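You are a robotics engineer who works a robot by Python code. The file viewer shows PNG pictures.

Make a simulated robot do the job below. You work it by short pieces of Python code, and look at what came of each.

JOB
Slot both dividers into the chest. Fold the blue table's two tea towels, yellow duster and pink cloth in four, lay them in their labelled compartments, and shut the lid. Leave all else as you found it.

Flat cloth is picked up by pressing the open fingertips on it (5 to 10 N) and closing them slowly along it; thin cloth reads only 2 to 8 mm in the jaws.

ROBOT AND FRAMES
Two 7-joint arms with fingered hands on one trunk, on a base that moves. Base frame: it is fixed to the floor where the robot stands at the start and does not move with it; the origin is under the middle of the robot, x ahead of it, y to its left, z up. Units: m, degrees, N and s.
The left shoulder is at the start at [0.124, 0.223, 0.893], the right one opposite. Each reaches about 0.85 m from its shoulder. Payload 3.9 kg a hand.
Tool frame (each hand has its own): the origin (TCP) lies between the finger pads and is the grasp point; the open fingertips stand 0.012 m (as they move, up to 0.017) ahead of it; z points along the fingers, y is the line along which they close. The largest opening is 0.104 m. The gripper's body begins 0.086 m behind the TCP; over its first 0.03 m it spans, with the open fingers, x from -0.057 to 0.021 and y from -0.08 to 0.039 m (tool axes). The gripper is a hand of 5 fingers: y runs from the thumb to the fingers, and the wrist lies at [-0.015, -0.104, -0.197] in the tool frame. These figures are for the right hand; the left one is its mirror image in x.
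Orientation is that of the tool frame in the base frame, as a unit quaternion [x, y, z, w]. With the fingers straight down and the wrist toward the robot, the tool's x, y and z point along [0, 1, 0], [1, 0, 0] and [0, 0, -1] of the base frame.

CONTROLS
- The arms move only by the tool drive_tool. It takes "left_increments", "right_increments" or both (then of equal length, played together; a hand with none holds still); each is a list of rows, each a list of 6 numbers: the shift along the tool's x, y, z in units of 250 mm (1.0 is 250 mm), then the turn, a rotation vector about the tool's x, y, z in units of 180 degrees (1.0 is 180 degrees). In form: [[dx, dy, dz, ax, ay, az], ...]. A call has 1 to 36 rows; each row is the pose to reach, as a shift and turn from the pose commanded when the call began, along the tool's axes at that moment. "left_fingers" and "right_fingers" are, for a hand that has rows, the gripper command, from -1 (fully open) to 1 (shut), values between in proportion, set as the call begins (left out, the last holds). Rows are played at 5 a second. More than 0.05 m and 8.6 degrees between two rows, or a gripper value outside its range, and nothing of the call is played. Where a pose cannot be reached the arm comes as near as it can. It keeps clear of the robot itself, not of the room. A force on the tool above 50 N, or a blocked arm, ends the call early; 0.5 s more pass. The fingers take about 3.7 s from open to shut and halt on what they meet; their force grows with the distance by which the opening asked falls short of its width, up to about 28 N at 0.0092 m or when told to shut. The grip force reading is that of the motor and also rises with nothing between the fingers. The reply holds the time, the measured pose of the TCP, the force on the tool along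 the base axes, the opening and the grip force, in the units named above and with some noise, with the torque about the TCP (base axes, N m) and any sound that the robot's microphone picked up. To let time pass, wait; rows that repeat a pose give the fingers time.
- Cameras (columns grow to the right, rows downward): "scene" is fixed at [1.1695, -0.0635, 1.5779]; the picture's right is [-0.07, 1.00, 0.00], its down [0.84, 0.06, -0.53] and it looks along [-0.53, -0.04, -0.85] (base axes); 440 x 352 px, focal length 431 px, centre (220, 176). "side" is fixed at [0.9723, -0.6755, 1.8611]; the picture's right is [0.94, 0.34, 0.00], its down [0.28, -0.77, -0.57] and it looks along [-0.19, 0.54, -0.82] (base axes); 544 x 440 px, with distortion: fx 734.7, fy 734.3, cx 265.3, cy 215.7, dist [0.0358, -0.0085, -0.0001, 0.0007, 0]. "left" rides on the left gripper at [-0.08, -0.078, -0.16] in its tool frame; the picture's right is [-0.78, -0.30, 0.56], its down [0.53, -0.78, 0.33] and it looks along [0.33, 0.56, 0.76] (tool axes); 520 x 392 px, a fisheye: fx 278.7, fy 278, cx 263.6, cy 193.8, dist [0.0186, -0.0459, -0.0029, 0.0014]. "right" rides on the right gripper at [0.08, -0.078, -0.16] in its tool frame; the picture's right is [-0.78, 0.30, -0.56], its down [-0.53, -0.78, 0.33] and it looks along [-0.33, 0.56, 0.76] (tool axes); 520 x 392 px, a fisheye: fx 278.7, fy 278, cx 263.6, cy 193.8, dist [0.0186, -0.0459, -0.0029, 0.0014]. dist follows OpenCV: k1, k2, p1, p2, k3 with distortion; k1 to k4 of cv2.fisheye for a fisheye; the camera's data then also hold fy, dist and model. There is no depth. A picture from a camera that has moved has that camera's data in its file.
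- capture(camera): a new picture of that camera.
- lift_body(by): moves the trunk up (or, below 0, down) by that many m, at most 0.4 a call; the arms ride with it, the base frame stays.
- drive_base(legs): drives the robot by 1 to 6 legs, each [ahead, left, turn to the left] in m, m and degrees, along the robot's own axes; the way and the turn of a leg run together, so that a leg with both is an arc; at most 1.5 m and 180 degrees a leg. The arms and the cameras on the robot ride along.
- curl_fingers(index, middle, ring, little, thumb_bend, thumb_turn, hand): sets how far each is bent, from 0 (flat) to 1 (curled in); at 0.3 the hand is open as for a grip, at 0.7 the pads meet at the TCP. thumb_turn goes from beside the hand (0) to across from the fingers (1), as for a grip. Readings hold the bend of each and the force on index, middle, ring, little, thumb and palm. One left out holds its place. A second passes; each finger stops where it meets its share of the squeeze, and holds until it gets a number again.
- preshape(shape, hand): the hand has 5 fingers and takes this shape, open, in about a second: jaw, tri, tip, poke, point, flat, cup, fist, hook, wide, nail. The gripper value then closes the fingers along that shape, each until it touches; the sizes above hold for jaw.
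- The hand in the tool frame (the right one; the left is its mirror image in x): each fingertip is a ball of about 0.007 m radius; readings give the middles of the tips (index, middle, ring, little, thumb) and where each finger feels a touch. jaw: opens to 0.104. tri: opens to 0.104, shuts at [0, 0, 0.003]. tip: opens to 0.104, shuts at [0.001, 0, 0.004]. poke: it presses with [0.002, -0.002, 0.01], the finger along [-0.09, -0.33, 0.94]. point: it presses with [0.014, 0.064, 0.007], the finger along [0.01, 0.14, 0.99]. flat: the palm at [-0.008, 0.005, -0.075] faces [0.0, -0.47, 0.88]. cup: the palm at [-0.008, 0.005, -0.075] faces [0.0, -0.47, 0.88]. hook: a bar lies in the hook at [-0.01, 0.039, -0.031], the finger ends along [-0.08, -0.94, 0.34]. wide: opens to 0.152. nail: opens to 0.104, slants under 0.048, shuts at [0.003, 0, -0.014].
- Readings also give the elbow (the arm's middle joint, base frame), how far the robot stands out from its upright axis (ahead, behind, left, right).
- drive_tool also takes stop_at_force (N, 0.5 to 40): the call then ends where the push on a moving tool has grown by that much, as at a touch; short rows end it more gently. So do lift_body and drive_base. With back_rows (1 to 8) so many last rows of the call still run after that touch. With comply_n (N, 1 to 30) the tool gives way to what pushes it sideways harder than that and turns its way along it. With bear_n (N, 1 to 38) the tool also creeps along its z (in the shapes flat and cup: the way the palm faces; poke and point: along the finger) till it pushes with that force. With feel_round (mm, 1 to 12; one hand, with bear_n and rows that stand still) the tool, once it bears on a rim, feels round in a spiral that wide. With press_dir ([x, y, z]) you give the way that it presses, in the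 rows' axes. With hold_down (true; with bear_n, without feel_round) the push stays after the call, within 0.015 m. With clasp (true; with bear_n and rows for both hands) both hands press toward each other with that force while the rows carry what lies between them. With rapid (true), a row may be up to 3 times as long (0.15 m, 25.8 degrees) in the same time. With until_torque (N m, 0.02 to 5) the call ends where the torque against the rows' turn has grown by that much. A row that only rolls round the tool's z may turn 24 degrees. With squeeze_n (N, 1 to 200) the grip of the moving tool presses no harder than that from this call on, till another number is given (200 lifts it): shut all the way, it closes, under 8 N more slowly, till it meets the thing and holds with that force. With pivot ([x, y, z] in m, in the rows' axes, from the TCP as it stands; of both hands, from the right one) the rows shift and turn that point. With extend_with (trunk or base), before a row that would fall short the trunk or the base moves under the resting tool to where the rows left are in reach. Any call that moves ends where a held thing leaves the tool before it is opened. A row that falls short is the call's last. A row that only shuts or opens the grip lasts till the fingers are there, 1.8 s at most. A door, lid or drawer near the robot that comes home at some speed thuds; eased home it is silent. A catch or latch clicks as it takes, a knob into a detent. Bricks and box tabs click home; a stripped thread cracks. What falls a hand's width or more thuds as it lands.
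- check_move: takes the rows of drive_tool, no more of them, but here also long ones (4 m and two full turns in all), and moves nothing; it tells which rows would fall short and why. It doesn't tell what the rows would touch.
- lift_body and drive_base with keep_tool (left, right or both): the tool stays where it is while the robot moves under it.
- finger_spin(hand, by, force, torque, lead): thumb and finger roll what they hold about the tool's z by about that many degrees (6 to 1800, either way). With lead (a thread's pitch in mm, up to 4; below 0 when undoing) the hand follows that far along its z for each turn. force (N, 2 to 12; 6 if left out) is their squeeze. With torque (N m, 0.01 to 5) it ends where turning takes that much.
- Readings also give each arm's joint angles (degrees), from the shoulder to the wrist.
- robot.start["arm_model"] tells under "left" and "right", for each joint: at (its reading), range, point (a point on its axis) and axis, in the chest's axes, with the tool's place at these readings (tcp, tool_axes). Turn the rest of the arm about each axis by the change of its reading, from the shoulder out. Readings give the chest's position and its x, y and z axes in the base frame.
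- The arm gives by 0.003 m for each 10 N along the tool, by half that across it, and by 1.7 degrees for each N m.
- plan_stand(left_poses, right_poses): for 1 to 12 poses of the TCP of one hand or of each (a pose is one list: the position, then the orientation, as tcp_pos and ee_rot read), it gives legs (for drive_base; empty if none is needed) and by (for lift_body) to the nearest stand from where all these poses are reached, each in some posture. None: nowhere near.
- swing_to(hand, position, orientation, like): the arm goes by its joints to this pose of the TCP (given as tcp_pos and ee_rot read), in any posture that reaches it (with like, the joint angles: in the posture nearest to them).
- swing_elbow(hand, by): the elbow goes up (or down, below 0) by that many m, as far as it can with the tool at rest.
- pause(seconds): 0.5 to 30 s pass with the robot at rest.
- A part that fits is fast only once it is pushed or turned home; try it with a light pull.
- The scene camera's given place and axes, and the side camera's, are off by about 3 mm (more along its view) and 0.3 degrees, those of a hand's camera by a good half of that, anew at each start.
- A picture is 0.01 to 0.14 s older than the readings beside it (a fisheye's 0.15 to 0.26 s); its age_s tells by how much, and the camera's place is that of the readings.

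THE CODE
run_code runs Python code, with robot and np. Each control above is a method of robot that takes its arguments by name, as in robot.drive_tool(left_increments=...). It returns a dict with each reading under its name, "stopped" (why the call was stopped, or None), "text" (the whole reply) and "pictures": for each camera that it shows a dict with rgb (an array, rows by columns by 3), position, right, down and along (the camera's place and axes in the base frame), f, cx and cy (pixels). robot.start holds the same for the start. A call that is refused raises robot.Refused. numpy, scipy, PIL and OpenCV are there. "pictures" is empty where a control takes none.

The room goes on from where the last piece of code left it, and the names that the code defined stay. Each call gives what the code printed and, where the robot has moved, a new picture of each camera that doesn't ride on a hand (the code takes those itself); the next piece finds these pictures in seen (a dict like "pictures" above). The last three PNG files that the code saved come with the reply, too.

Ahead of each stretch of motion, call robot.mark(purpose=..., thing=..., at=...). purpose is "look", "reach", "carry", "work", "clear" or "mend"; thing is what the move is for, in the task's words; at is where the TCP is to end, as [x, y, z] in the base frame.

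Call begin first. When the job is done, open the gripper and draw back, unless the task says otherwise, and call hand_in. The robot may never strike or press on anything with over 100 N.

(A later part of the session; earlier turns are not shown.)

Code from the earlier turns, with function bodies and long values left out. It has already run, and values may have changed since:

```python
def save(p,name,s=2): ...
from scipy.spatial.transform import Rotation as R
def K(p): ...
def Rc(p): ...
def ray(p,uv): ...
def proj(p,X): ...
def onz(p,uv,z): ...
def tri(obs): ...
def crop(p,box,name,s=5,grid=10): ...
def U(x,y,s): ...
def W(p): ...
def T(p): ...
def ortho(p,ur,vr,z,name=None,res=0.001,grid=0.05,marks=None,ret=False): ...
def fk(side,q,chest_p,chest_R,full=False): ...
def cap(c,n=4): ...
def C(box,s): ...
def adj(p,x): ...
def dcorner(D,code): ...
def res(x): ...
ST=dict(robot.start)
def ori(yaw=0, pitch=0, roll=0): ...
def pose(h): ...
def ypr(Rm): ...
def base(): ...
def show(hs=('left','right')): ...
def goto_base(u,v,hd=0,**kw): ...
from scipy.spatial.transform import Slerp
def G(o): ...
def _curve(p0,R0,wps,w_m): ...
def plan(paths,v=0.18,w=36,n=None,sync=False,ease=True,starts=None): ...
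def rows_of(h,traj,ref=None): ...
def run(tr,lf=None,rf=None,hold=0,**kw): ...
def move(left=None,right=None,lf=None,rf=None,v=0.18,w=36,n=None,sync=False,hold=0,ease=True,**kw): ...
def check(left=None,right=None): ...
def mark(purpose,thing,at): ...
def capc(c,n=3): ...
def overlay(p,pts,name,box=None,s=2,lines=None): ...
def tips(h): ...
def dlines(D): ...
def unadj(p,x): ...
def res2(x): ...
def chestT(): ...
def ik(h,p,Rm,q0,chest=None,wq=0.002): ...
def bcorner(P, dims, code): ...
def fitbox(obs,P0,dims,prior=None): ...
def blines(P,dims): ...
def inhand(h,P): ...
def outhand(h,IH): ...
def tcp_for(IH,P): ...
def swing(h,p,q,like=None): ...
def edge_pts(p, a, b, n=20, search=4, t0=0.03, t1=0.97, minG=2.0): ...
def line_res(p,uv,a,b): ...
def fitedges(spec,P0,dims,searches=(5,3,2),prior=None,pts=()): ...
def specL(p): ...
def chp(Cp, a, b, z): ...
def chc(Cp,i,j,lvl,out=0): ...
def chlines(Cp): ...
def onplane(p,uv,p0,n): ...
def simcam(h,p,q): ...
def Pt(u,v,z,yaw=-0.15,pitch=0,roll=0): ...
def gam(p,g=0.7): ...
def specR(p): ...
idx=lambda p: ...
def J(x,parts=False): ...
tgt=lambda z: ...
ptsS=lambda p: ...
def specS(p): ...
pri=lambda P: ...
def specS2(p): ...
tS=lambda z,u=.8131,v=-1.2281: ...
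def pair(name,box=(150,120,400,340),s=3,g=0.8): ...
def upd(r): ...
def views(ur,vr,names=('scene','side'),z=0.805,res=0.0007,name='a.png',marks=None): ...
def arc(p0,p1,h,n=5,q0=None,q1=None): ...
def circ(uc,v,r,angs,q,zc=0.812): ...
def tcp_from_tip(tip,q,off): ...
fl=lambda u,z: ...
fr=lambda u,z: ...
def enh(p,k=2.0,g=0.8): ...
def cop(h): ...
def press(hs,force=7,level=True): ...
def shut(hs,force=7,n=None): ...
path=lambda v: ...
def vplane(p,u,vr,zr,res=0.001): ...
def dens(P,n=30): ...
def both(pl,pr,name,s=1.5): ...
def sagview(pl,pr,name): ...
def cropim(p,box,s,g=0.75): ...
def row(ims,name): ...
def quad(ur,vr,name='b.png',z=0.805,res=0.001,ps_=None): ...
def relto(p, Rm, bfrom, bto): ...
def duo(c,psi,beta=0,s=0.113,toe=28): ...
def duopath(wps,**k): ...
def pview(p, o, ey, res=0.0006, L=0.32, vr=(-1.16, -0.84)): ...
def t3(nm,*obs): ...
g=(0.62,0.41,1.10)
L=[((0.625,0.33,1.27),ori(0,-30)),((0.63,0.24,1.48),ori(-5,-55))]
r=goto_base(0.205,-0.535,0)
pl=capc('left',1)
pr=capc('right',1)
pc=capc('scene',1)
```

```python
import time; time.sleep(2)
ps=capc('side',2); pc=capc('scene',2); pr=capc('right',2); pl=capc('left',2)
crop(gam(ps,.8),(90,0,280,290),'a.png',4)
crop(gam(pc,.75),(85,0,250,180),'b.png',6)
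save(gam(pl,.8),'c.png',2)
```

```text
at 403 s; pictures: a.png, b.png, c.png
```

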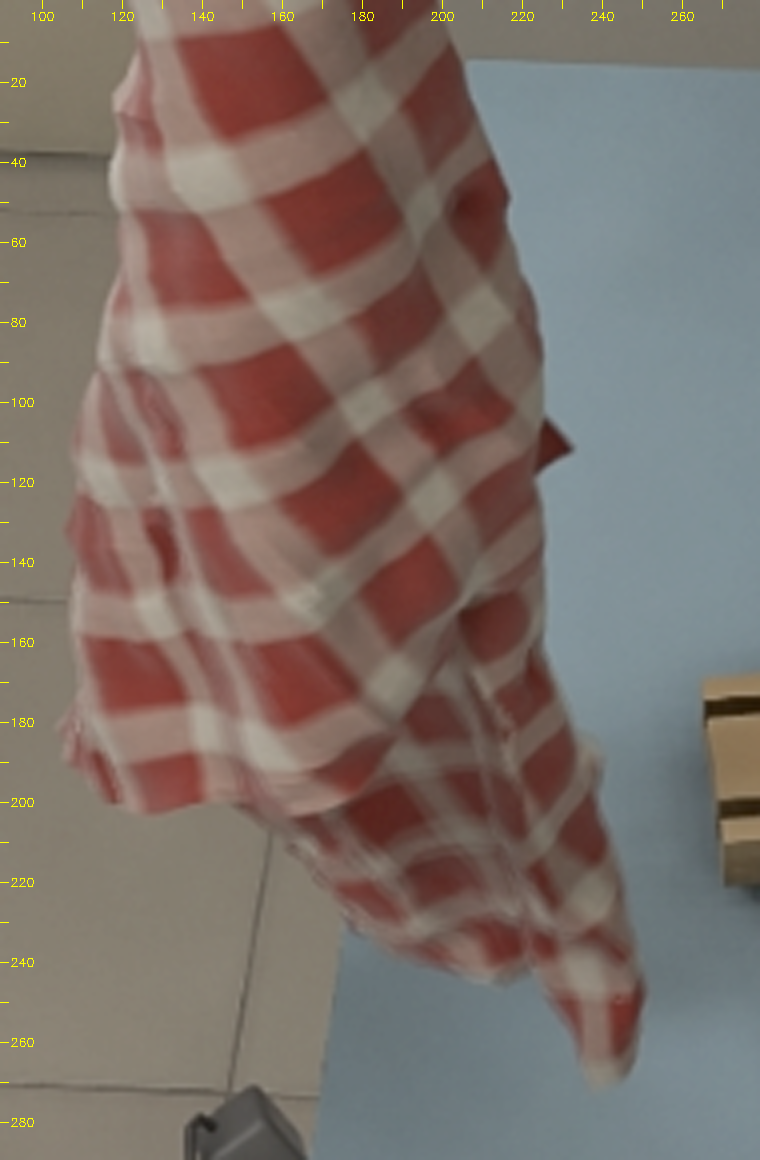

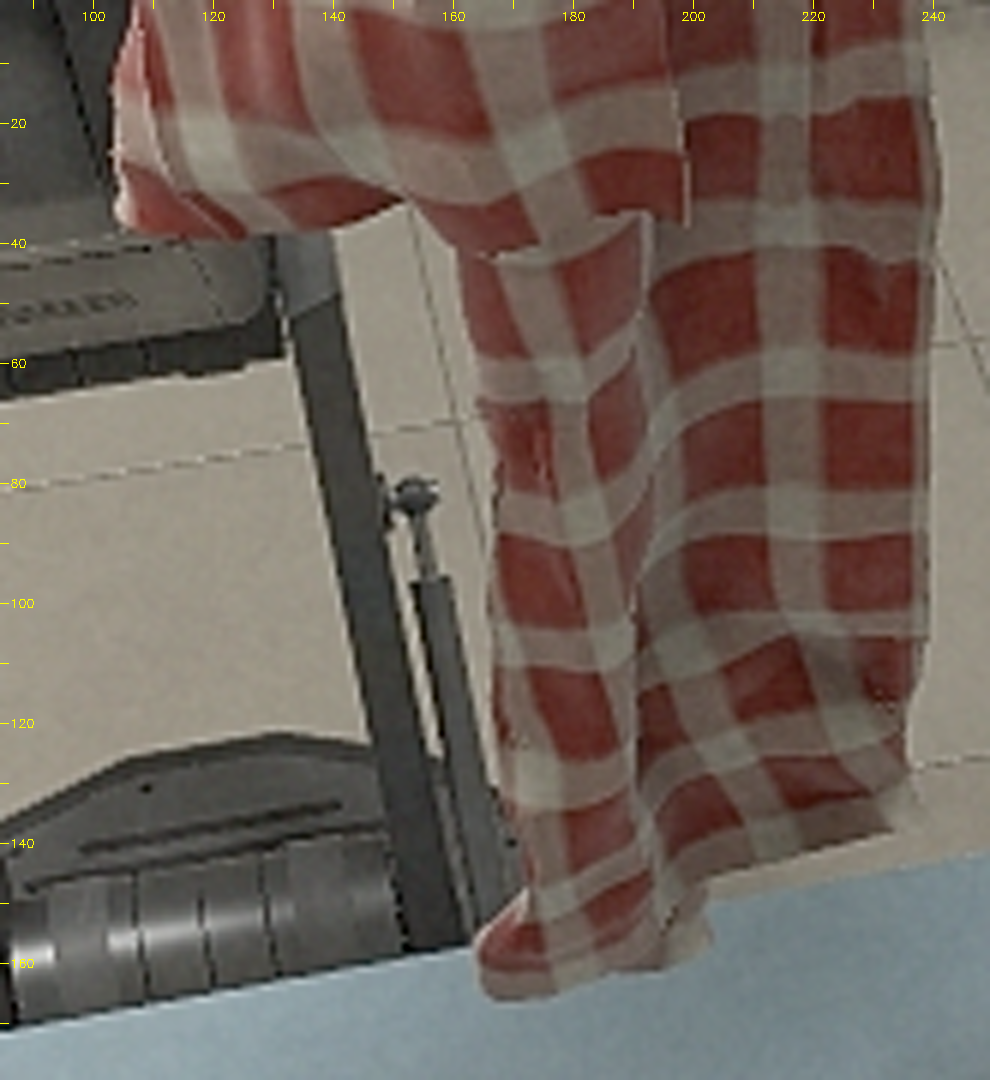

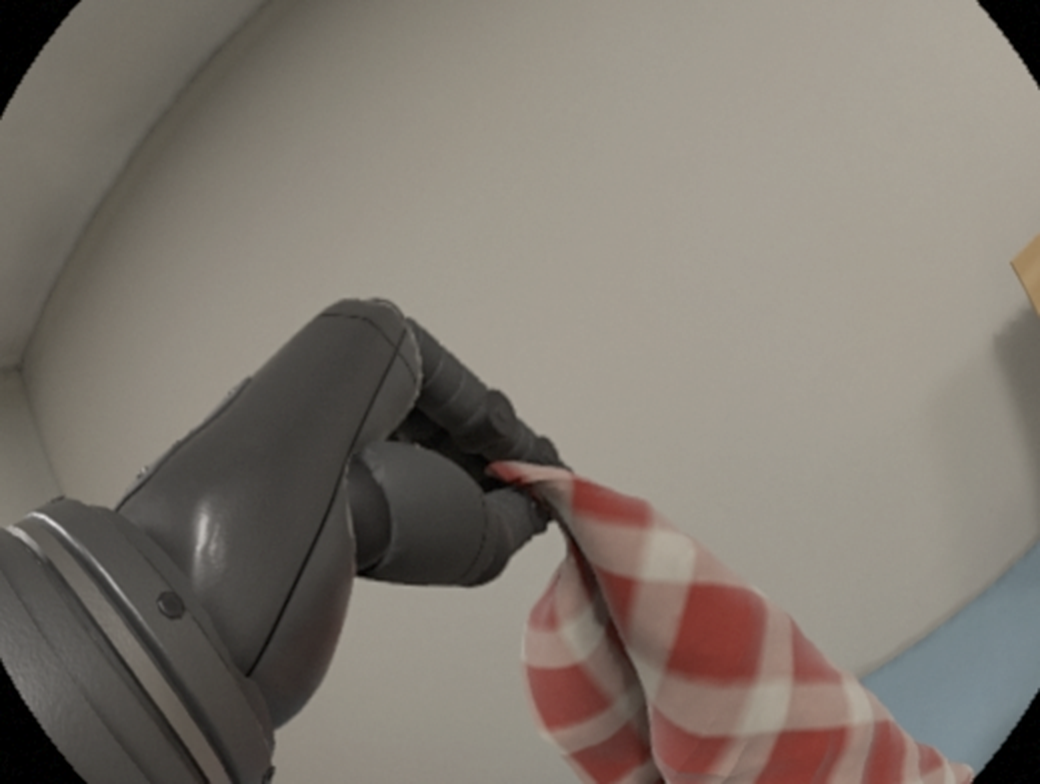

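```python
ps=capc('side',1); pc=capc('scene',1); time.sleep(0.6); ps2=capc('side',1); pc2=capc('scene',1)
row([cropim(pc,(90,0,260,180),3),cropim(pc2,(90,0,260,180),3),cropim(ps,(150,90,280,290),3),cropim(ps2,(150,90,280,290),3)],'a.png')
t3('R2',(pc,(238,135)),(ps,(240,189))); t3('R1',(pc,(167,164)),(ps,(241,270))); t3('Q',(pc,(199,37)),(ps,(233,112)))
ql_=ST['left_joint angles']; qr_=ST['right_joint angles']
print(ik('left',*pose('left'),ql_))
def tilt(psi,d,th):
    ax=np.array([np.sin(np.radians(d)),-np.cos(np.radians(d)),0])
    return R.from_rotvec(ax*np.radians(th)).as_matrix()@ori(psi)
print(ypr(tilt(0,0,55)))
```

```text
R2 [ 0.6633 -0.2733  0.9802] [(np.float64(-1.6), np.float64(2.6)), (np.float64(-1.7), np.float64(-3.1))]
R1 [ 0.6732 -0.3994  0.9527] [(np.float64(-0.7), np.float64(1.3)), (np.float64(-1.0), np.float64(-1.4))]
Q [ 0.6667 -0.3304  1.2058] [(np.float64(-0.6), np.float64(1.1)), (np.float64(-0.5), np.float64(-1.2))]
(array([135.6468,  58.4633, -74.6498, 119.0408,  59.2927, -75.2715,  59.778 ]), np.float64(2.5120191666076952e-08))
[  0. -55.   0.]
at 403 s; pictures: a.png
```

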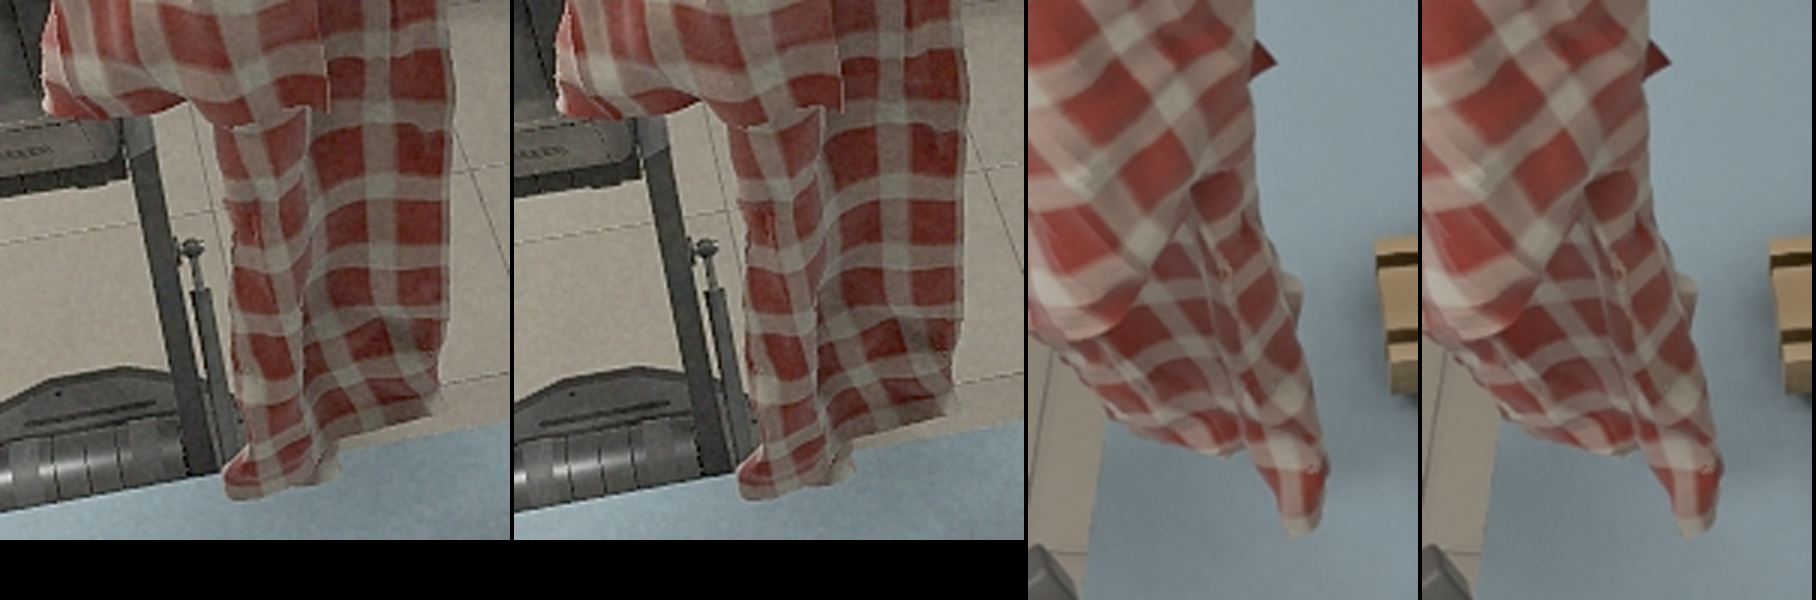

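```python
t3('edge',(pc,(203,155)),(ps,(213,243)))
b=base()
for rel in [(0.48,0.10),(0.48,0.0)]:
  for psi,d,th in [(100,-80,60),(100,-80,90),(100,-50,70),(100,-20,70),(100,10,70),(120,-60,80),(120,-30,80),(120,0,80)]:
    q=np.array(ql_,float)
    p1=np.array([b[0]+rel[0],b[1]+rel[1],1.44]); p0,R0=pose('left'); sl=Slerp([0,1],R.from_matrix([R0,tilt(psi,d,th)]))
    mx=0
    for t in np.linspace(0,1,7)[1:]:
        q,e=ik('left',p0+(p1-p0)*t,sl(t).as_matrix(),q); mx=max(mx,e)
    print(rel,psi,d,th,q.round(0),'%.1e'%mx,'rot',np.degrees((R.from_matrix(R0).inv()*R.from_matrix(tilt(psi,d,th))).magnitude()).round(0))
def shake(hd,down=0):
    z=np.array([np.cos(np.radians(hd))*np.cos(np.radians(down)),np.sin(np.radians(hd))*np.cos(np.radians(down)),-np.sin(np.radians(down))])
    y=np.array([np.sin(np.radians(hd)),-np.cos(np.radians(hd)),0]); return np.column_stack([np.cross(y,z),y,z])
for rel in [(0.42,0.12),(0.42,0.02)]:
  for hd in (-15,0,20,40):
    q=np.array(qr_,float); p1=np.array([b[0]+rel[0],b[1]+rel[1],0.96]); p0,R0=pose('right'); sl=Slerp([0,1],R.from_matrix([R0,shake(hd,10)])); mx=0
    for t in np.linspace(0,1,7)[1:]:
        q,e=ik('right',p0+(p1-p0)*t,sl(t).as_matrix(),q); mx=max(mx,e)
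    print(rel,hd,q.round(0),'%.1e'%mx)
```

```text
edge [ 0.6264 -0.3257  0.8977] [(np.float64(0.6), np.float64(-1.0)), (np.float64(0.8), np.float64(1.2))]
(0.48, 0.1) 100 -80 60 [ 133.   20.  -85.   43.  125. -115.  142.] 2.7e-06 rot 142.0
(0.48, 0.1) 100 -80 90 [116.  39. -65.  70. 130. -89. 152.] 1.4e-06 rot 159.0
(0.48, 0.1) 100 -50 70 [ 125.   33.  -66.   85.   94. -101.  169.] 1.3e-06 rot 132.0
(0.48, 0.1) 100 -20 70 [ 128.   24.  -71.   93.   68. -115.  172.] 1.4e-01 rot 114.0
(0.48, 0.1) 100 10 70 [ 150.    7. -109.   85.   77. -115.  172.] 1.4e-01 rot 99.0
(0.48, 0.1) 120 -60 80 [131.  39. -82.  77. 125. -85. 172.] 6.5e-06 rot 160.0
(0.48, 0.1) 120 -30 80 [ 106.   23.  -38.   92.   61. -115.  172.] 4.8e-01 rot 142.0
(0.48, 0.1) 120 0 80 [ 134.   18.  -82.   84.   64. -115.  172.] 7.3e-01 rot 124.0
(0.48, 0.0) 100 -80 60 [ 131.    7.  -75.   36.  118. -113.  149.] 2.4e-06 rot 142.0
(0.48, 0.0) 100 -80 90 [115.  28. -64.  71. 123. -82. 160.] 1.5e-06 rot 159.0
(0.48, 0.0) 100 -50 70 [ 114.   10.  -44.   78.   71. -115.  172.] 4.7e-02 rot 132.0
(0.48, 0.0) 100 -20 70 [ 129.    7.  -72.   78.   66. -115.  172.] 2.6e-01 rot 114.0
(0.48, 0.0) 100 10 70 [ 149.  -12. -111.   65.   82. -115.  172.] 8.3e-02 rot 99.0
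(0.48, 0.0) 120 -60 80 [ 144.   27. -104.   75.  140.  -70.  172.] 1.0e-05 rot 160.0
(0.48, 0.0) 120 -30 80 [ 105.    5.  -35.   85.   46. -115.  172.] 6.0e-01 rot 142.0
(0.48, 0.0) 120 0 80 [ 144.  -20. -105.   34.   84. -115.  172.] 7.1e-01 rot 124.0
(0.42, 0.12) -15 [  25.  -23.  -70.   70.  -70. -115.  169.] 5.0e-01
(0.42, 0.12) 0 [  28.  -23.  -75.   70.  -64. -115.  168.] 7.2e-02
(0.42, 0.12) 20 [  42.  -10.  -92.   89.  -42. -114.  172.] 2.8e-06
(0.42, 0.12) 40 [ 46.   4. -95. 103. -38. -98. 172.] 1.6e-06
(0.42, 0.02) -15 [  19.  -21.  -58.   76.  -83. -115.  163.] 1.0e-05
(0.42, 0.02) 0 [  24.   -8.  -72.   91.  -68. -115.  161.] 6.2e-06
(0.42, 0.02) 20 [  41.    8.  -91.  108.  -44. -115.  170.] 1.9e-06
(0.42, 0.02) 40 [ 41.  22. -91. 118. -42. -92. 170.] 1.7e-06
at 403 s; pictures: none, as the robot has not moved
```

```python
L=[((0.585,-0.41,1.39),ori(10,-52)),((0.60,-0.43,1.325),ori(15,-48)),((0.68,-0.405,1.27),ori(20,-42)),((0.78,-0.36,1.20),ori(22,-33)),((0.87,-0.32,1.14),ori(22,-25))]
r=check(left=L)
if 'every row' in r['text']:
    mark('work','red tea towel',L[-1][0])
    r=move(left=L,v=0.14); show(['left'])
    pl=capc('left',2); pr=capc('right',2); ps=capc('side',3); pc=capc('scene',3)
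    both(pl,pr,'a.png'); row([cropim(ps,(160,120,400,400),3,.8),cropim(pc,(90,120,300,330),4,.8)],'b.png')
```

```text
every row is in reach
left fingertips at the last pose, as now bent (base frame): [[0.933, -0.054, 1.138], [0.92, -0.042, 1.136], [0.908, -0.029, 1.14], [0.897, -0.02, 1.152], [0.925, -0.049, 1.139]]
t 407.5 stopped: None | base [ 0.2041 -0.5428 -0.1   ] chest [ 0.1813 -0.5449  1.2107] [-0.325, 0.067]
  left [ 0.8706 -0.3198  1.1401] ypr [ 22.1 -25.1  -0.2] F [0.4 0.1 0.1] M [-0.02  0.09 -0.03] open 0.0 ff [0.0, 0.0, 0.0, 0.0, 0.0, 0.1] 
     q [115.9, 32.5, -116.1, 87.1, 47.8, -67.5, 90.2] elb [ 0.4836 -0.1625  1.323 ]
at 410 s; pictures: scene, side, a.png, b.png
```

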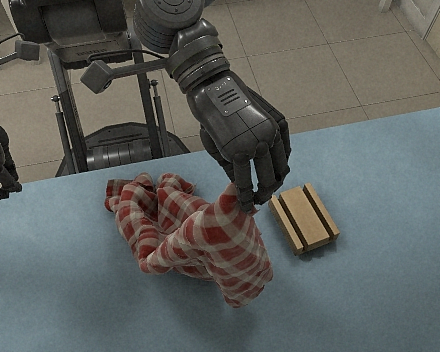

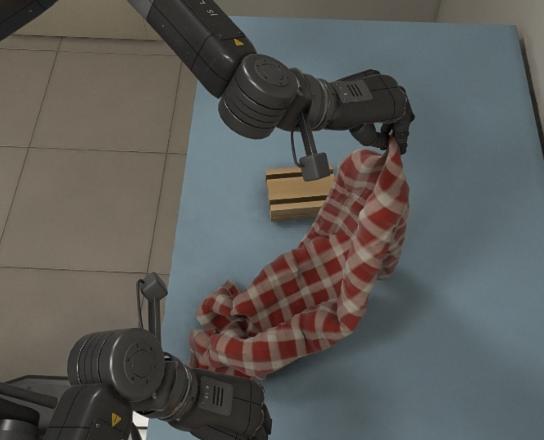

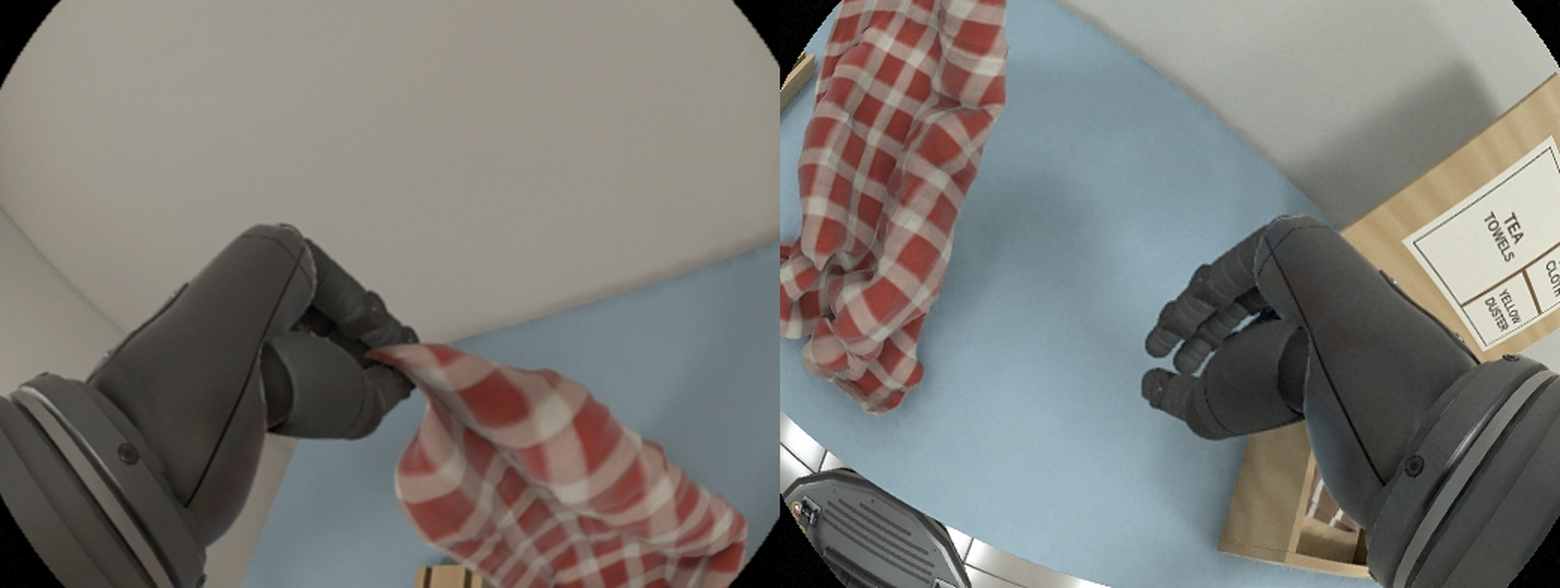

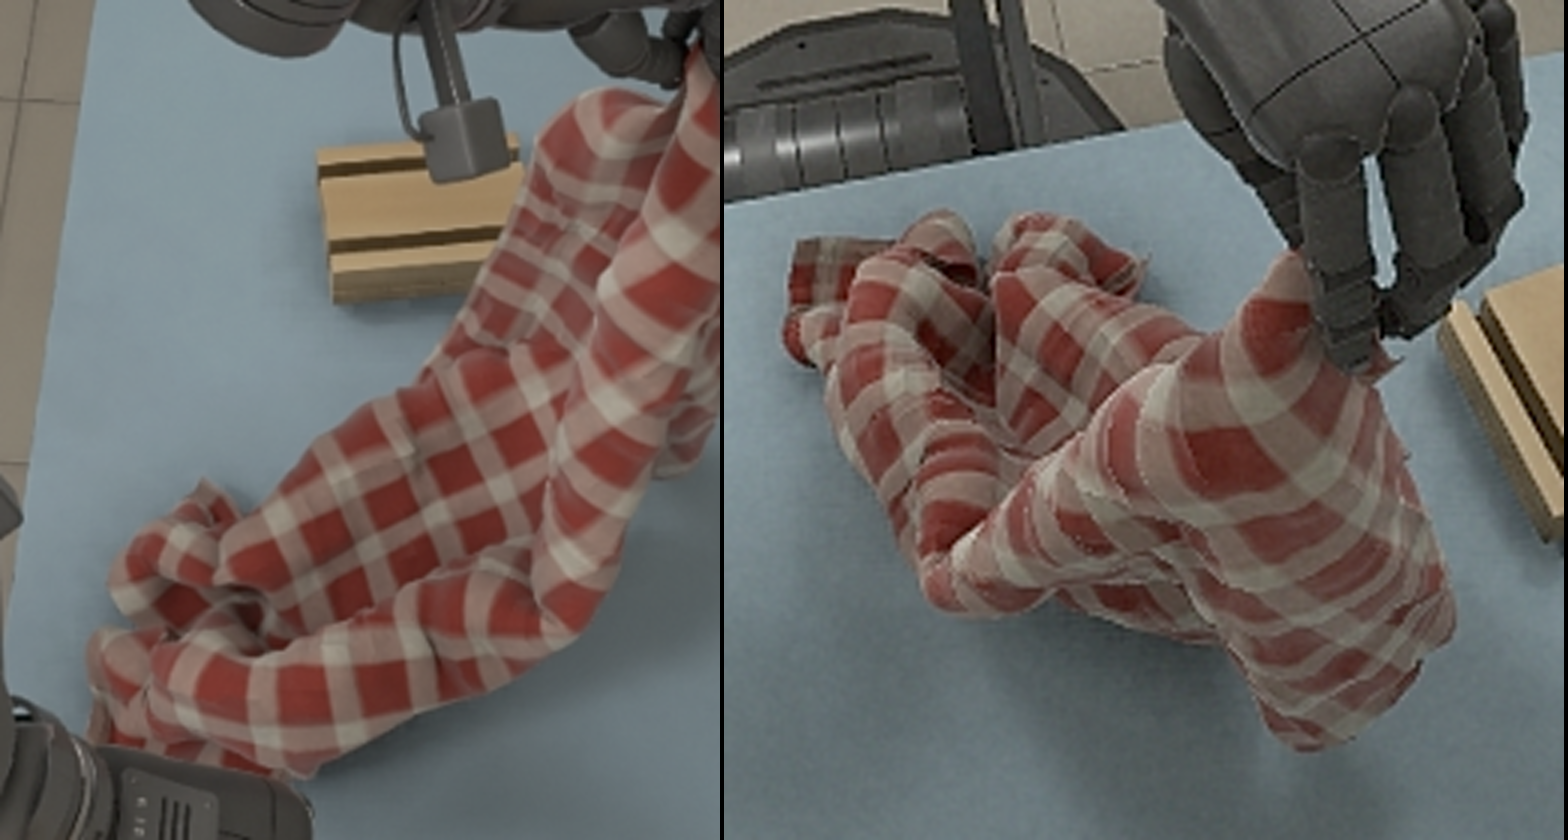

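```python
ps=capc('side',6); pc=capc('scene',6); pr=capc('right',4)
crop(gam(ps,.8),(185,262,275,352),'a.png',11)
crop(gam(pc,.8),(135,160,225,230),'b.png',12)
crop(gam(pr,.8),(0,130,130,290),'c.png',6)
```

```text
at 410 s; pictures: a.png, b.png, c.png
```

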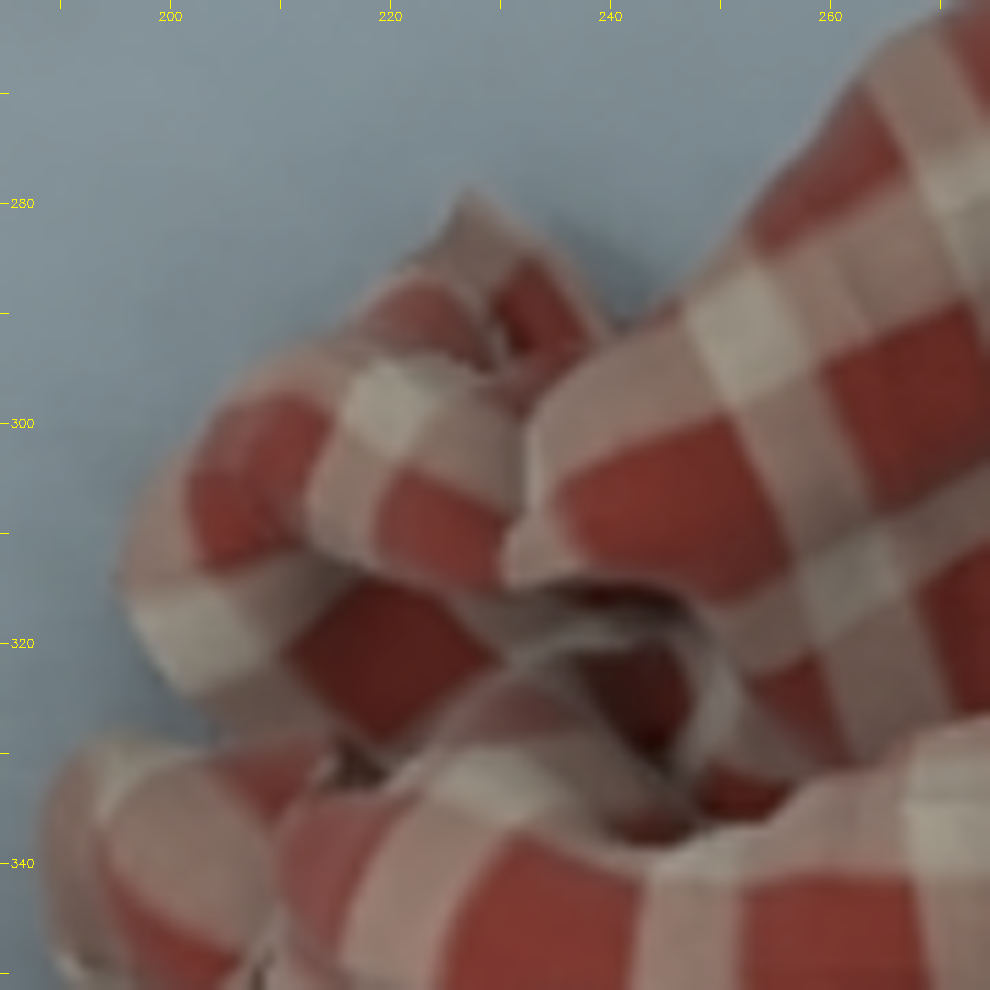

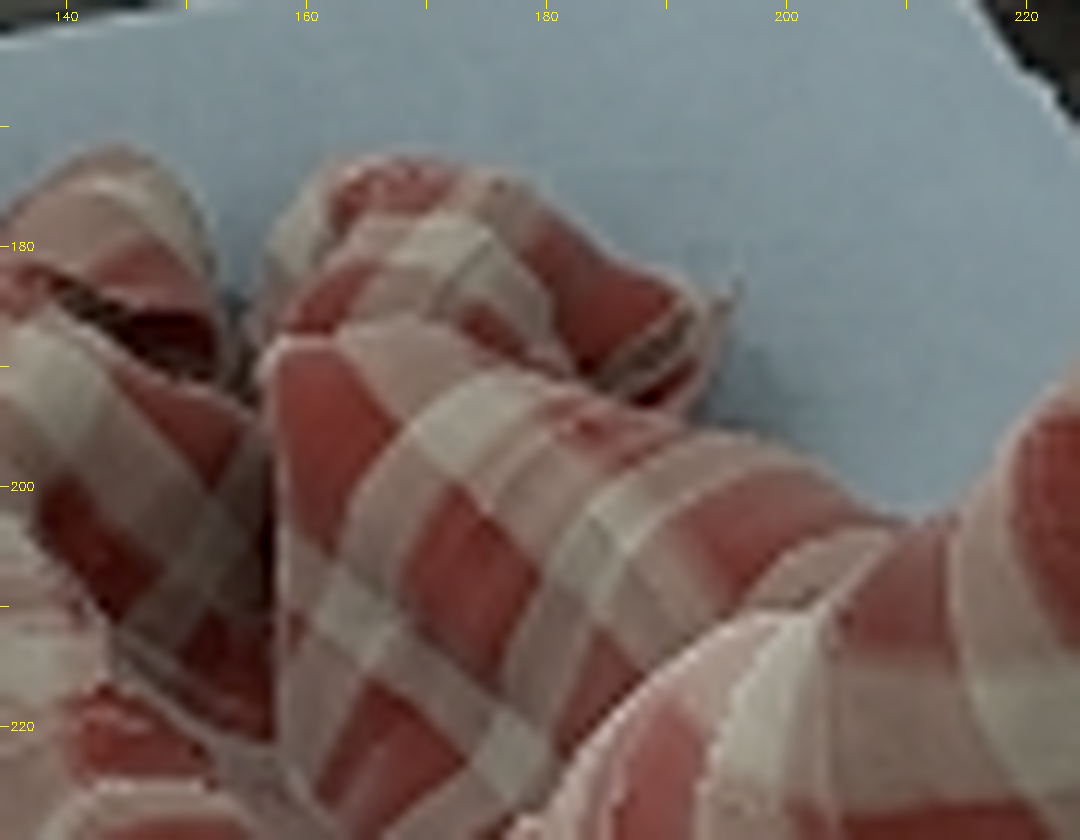

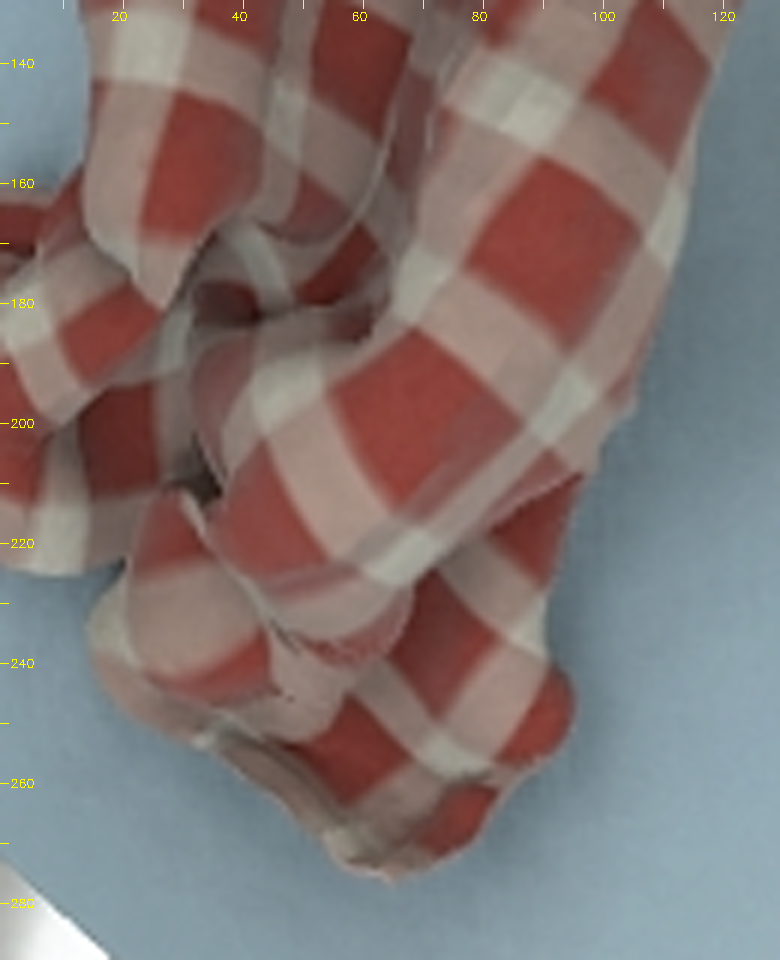

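```python
cs=C((185,262),11); cc=C((135,160),12); cr=C((0,130),6)
t3('tip',(ps,cs(468,188)),(pc,cc(742,278)))
t3('hem',(ps,cs(610,330)),(pc,cc(690,412)))
t3('hem2',(ps,cs(545,250)),(pc,cc(715,350)))
t3('pleat edge',(ps,cs(425,268)),(pc,cc(685,278)))
t3('pleat root',(ps,cs(500,365)),(pc,cc(595,392)))
t3('stripe1 edge',(ps,cs(325,345)),(pc,cc(495,175)))
t3('sq1',(ps,cs(390,405)),(pc,cc(445,245)),(pr,cr(20,312)))
t3('sq edge',(ps,cs(180,635)),(pc,cc(285,245)),(pr,cr(60,540)))
t3('roll tip',(ps,cs(515,570)),(pc,cc(268,360)),(pr,cr(160,300)))
t3('roll sq',(ps,cs(750,325)),(pc,cc(470,425)),(pr,cr(145,45)))
print(T(onz(pr,cr(390,880),0.803)))
row([ortho(gam(p,.85),(0.56,0.76),(-0.50,-0.30),0.82,None,res=0.0003,grid=0.02) for p in (ps,pc)],'c.png')
```

```text
tip [ 0.6454 -0.3472  0.8307] [(np.float64(-0.2), np.float64(-0.2)), (np.float64(-0.1), np.float64(0.2))]
hem [ 0.6653 -0.3619  0.8207] [(np.float64(-1.1), np.float64(-1.6)), (np.float64(-0.8), np.float64(1.3))]
hem2 [ 0.6567 -0.3545  0.8274] [(np.float64(-0.4), np.float64(-0.6)), (np.float64(-0.3), np.float64(0.5))]
pleat edge [ 0.6393 -0.3563  0.8235] [(np.float64(-0.3), np.float64(-0.5)), (np.float64(-0.2), np.float64(0.4))]
pleat root [ 0.6532 -0.373   0.8207] [(np.float64(0.8), np.float64(1.1)), (np.float64(0.5), np.float64(-1.0))]
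stripe1 edge [ 0.6287 -0.3844  0.8504] [(np.float64(-0.2), np.float64(-0.3)), (np.float64(-0.2), np.float64(0.3))]
sq1 [ 0.6397 -0.3947  0.8504] [(np.float64(0.4), np.float64(0.4)), (np.float64(-0.2), np.float64(0.1)), (np.float64(-0.7), np.float64(0.0))]
sq edge [ 0.6124 -0.4191  0.8212] [(np.float64(1.7), np.float64(1.5)), (np.float64(0.5), np.float64(-1.1)), (np.float64(-0.6), np.float64(0.4))]
roll tip [ 0.6597 -0.4253  0.8597] [(np.float64(0.4), np.float64(1.0)), (np.float64(0.1), np.float64(-0.3)), (np.float64(-0.8), np.float64(-0.6))]
roll sq [ 0.6904 -0.3963  0.8789] [(np.float64(0.2), np.float64(1.0)), (np.float64(0.1), np.float64(-0.2)), (np.float64(-0.7), np.float64(-0.7))]
[ 0.6004 -0.5153  0.803 ]
at 410 s; pictures: c.png
```

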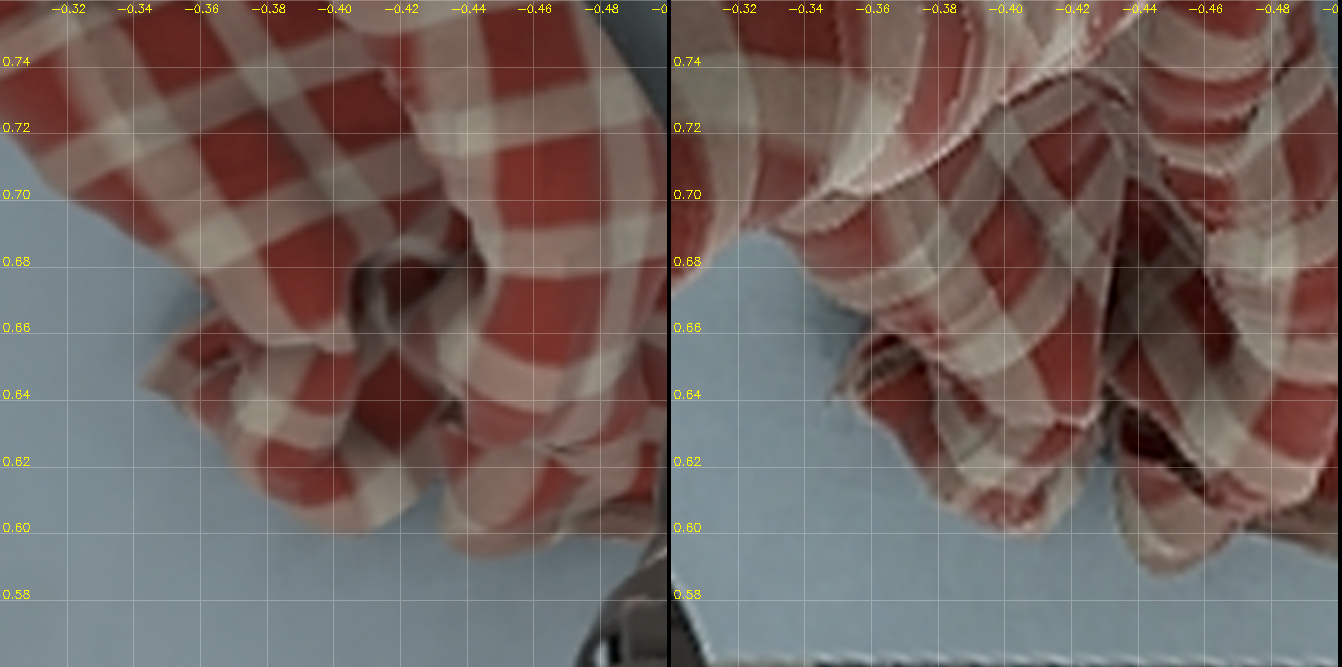

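```python
mark('reach','red tea towel',(0.67,-0.37,1.0))
r=goto_base(0.19,-0.275,0); show()
pl=capc('left',2); pr=capc('right',4); ps=capc('side',3); pc=capc('scene',3)
both(pl,pr,'a.png'); row([cropim(pr,(100,130,340,370),4,.8),cropim(pc,(130,130,300,290),5,.8)],'b.png')
```

```text
t 412.6 stopped: None | base [ 0.1939 -0.2769 -0.3   ] chest [ 0.1682 -0.2767  1.2107] [-0.325, 0.066]
  left [ 0.8579 -0.0518  1.1401] ypr [ 22.1 -25.1  -0.3] F [-0.2 -0.3  0.2] M [-0.    0.05 -0.01] open 0.0 ff [0.0, 0.0, 0.0, 0.0, 0.0, 0.0] 
     q [115.8, 32.5, -116.1, 87.1, 47.7, -67.5, 90.3] elb [0.4712 0.1048 1.323 ]
  right [ 0.6689 -0.3725  0.9988] ypr [-0.2  0.1  0.1] F [-0.3  0.1 -0.2] M [-0.04 -0.04 -0.01] open 0.0033 ff [0.1, 0.0, 0.1, 0.0, 0.0, 0.0] 
     q [88.9, 36.4, -90.1, 114.5, 51.5, -82.3, 80.7] elb [ 0.4801 -0.6802  1.201 ]
at 414 s; pictures: scene, side, a.png, b.png
```

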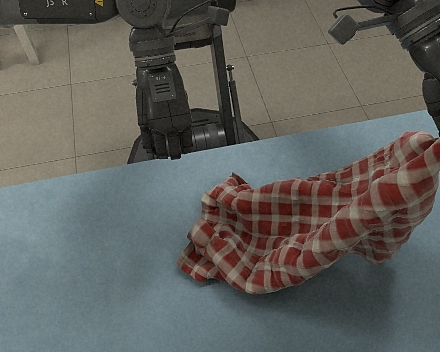

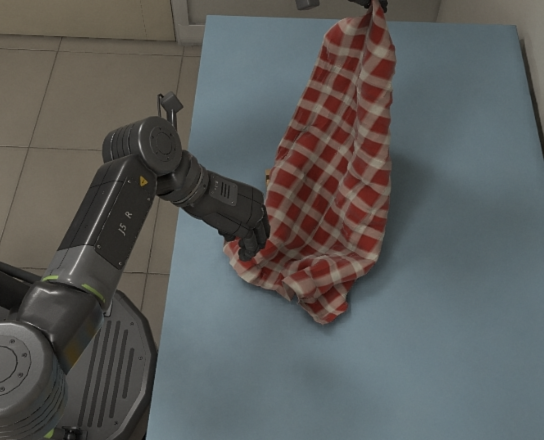

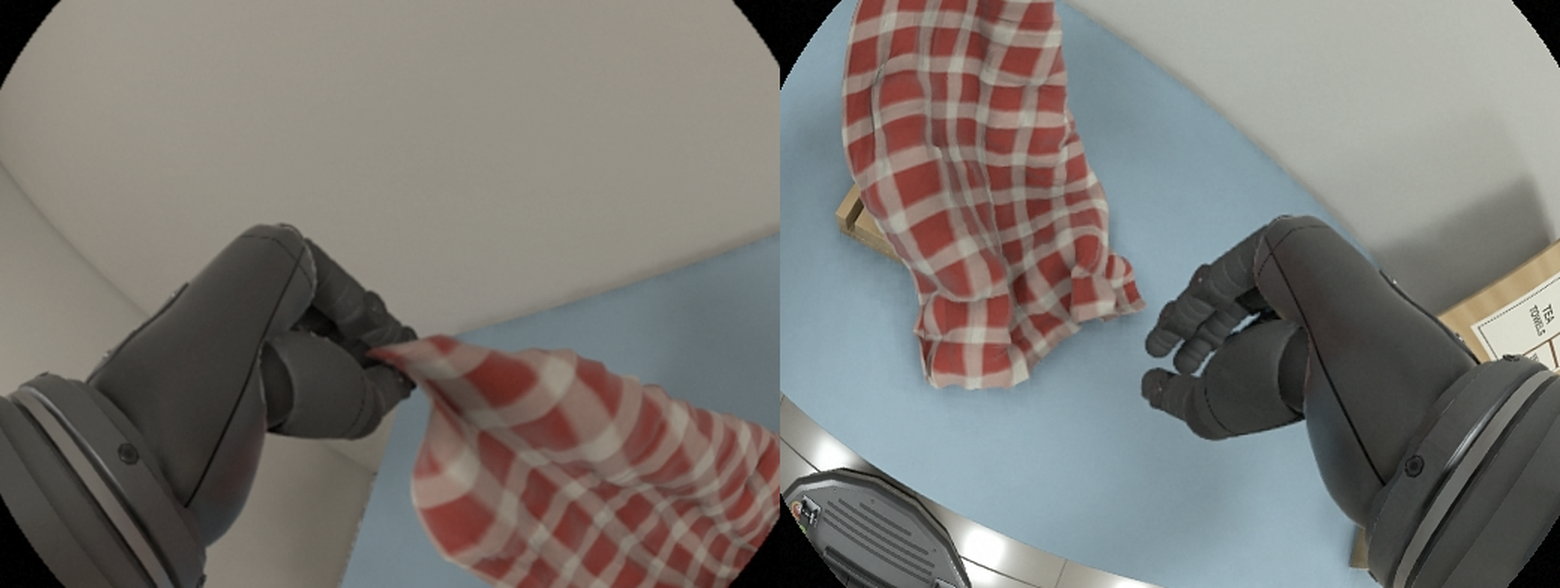

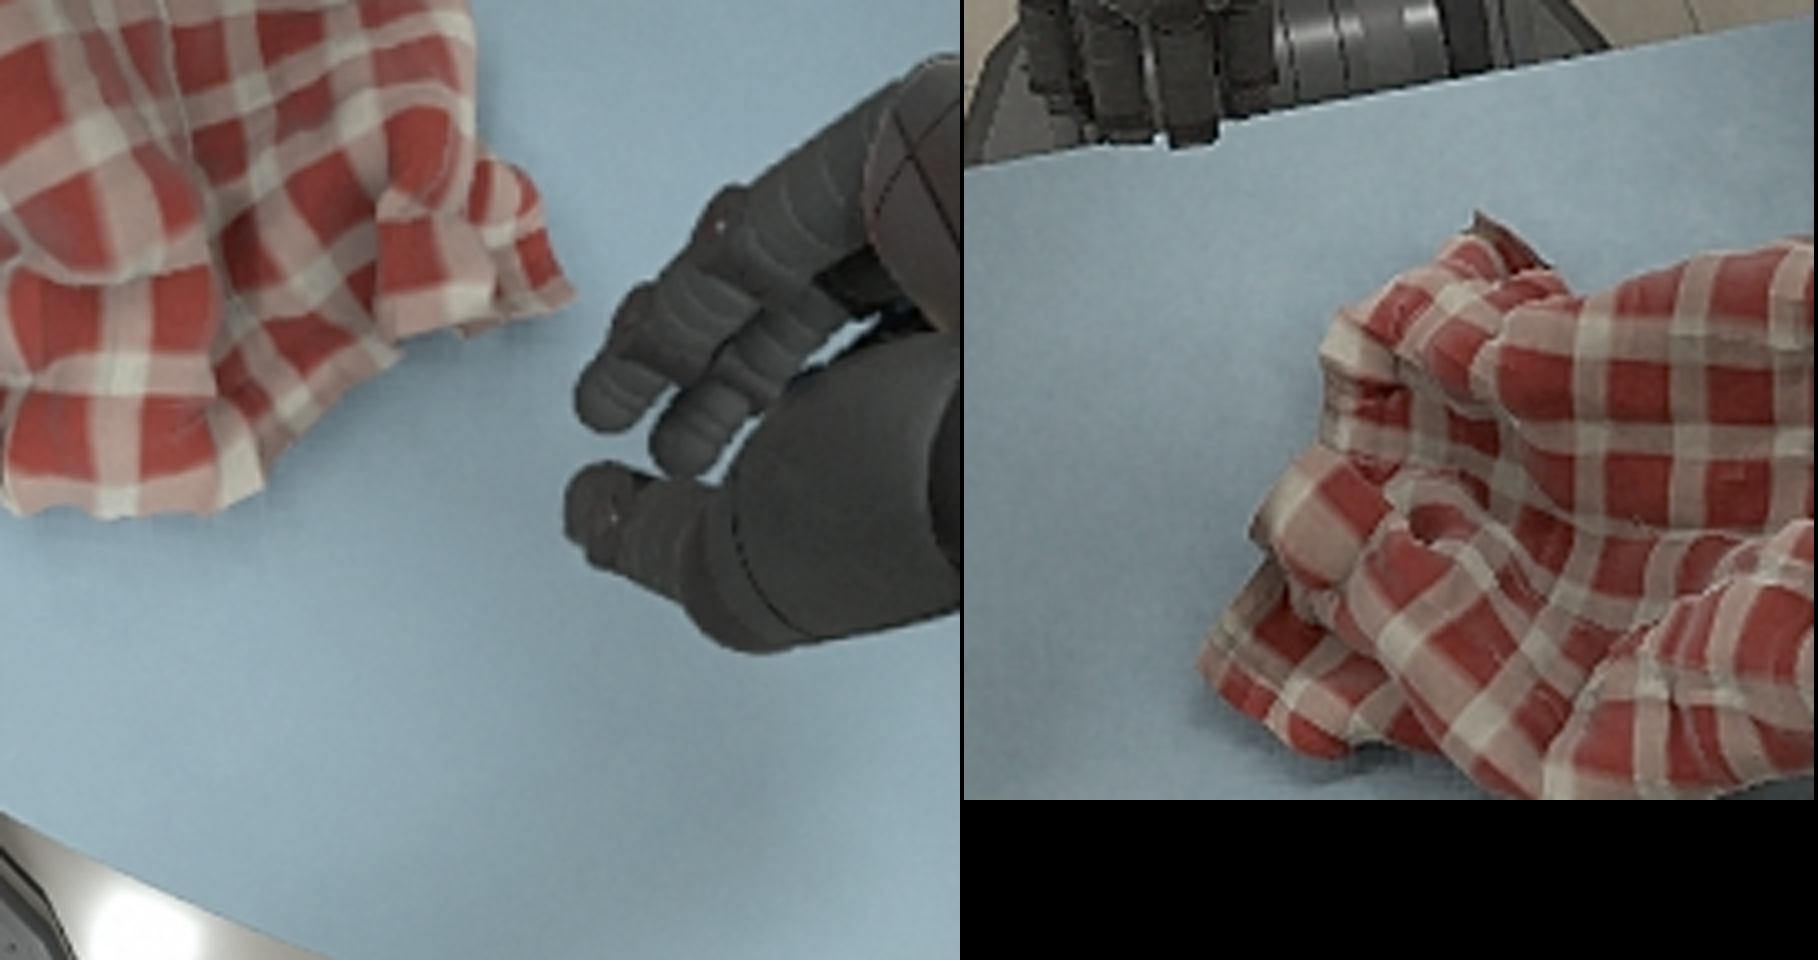

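```python
pr=capc('right',6); pc=capc('scene',6); ps=capc('side',6)
crop(gam(pr,.8),(70,165,180,275),'a.png',9)
crop(gam(pc,.8),(190,160,270,230),'b.png',12)
crop(gam(ps,.8),(205,215,285,295),'c.png',11)
```

```text
at 414 s; pictures: a.png, b.png, c.png
```

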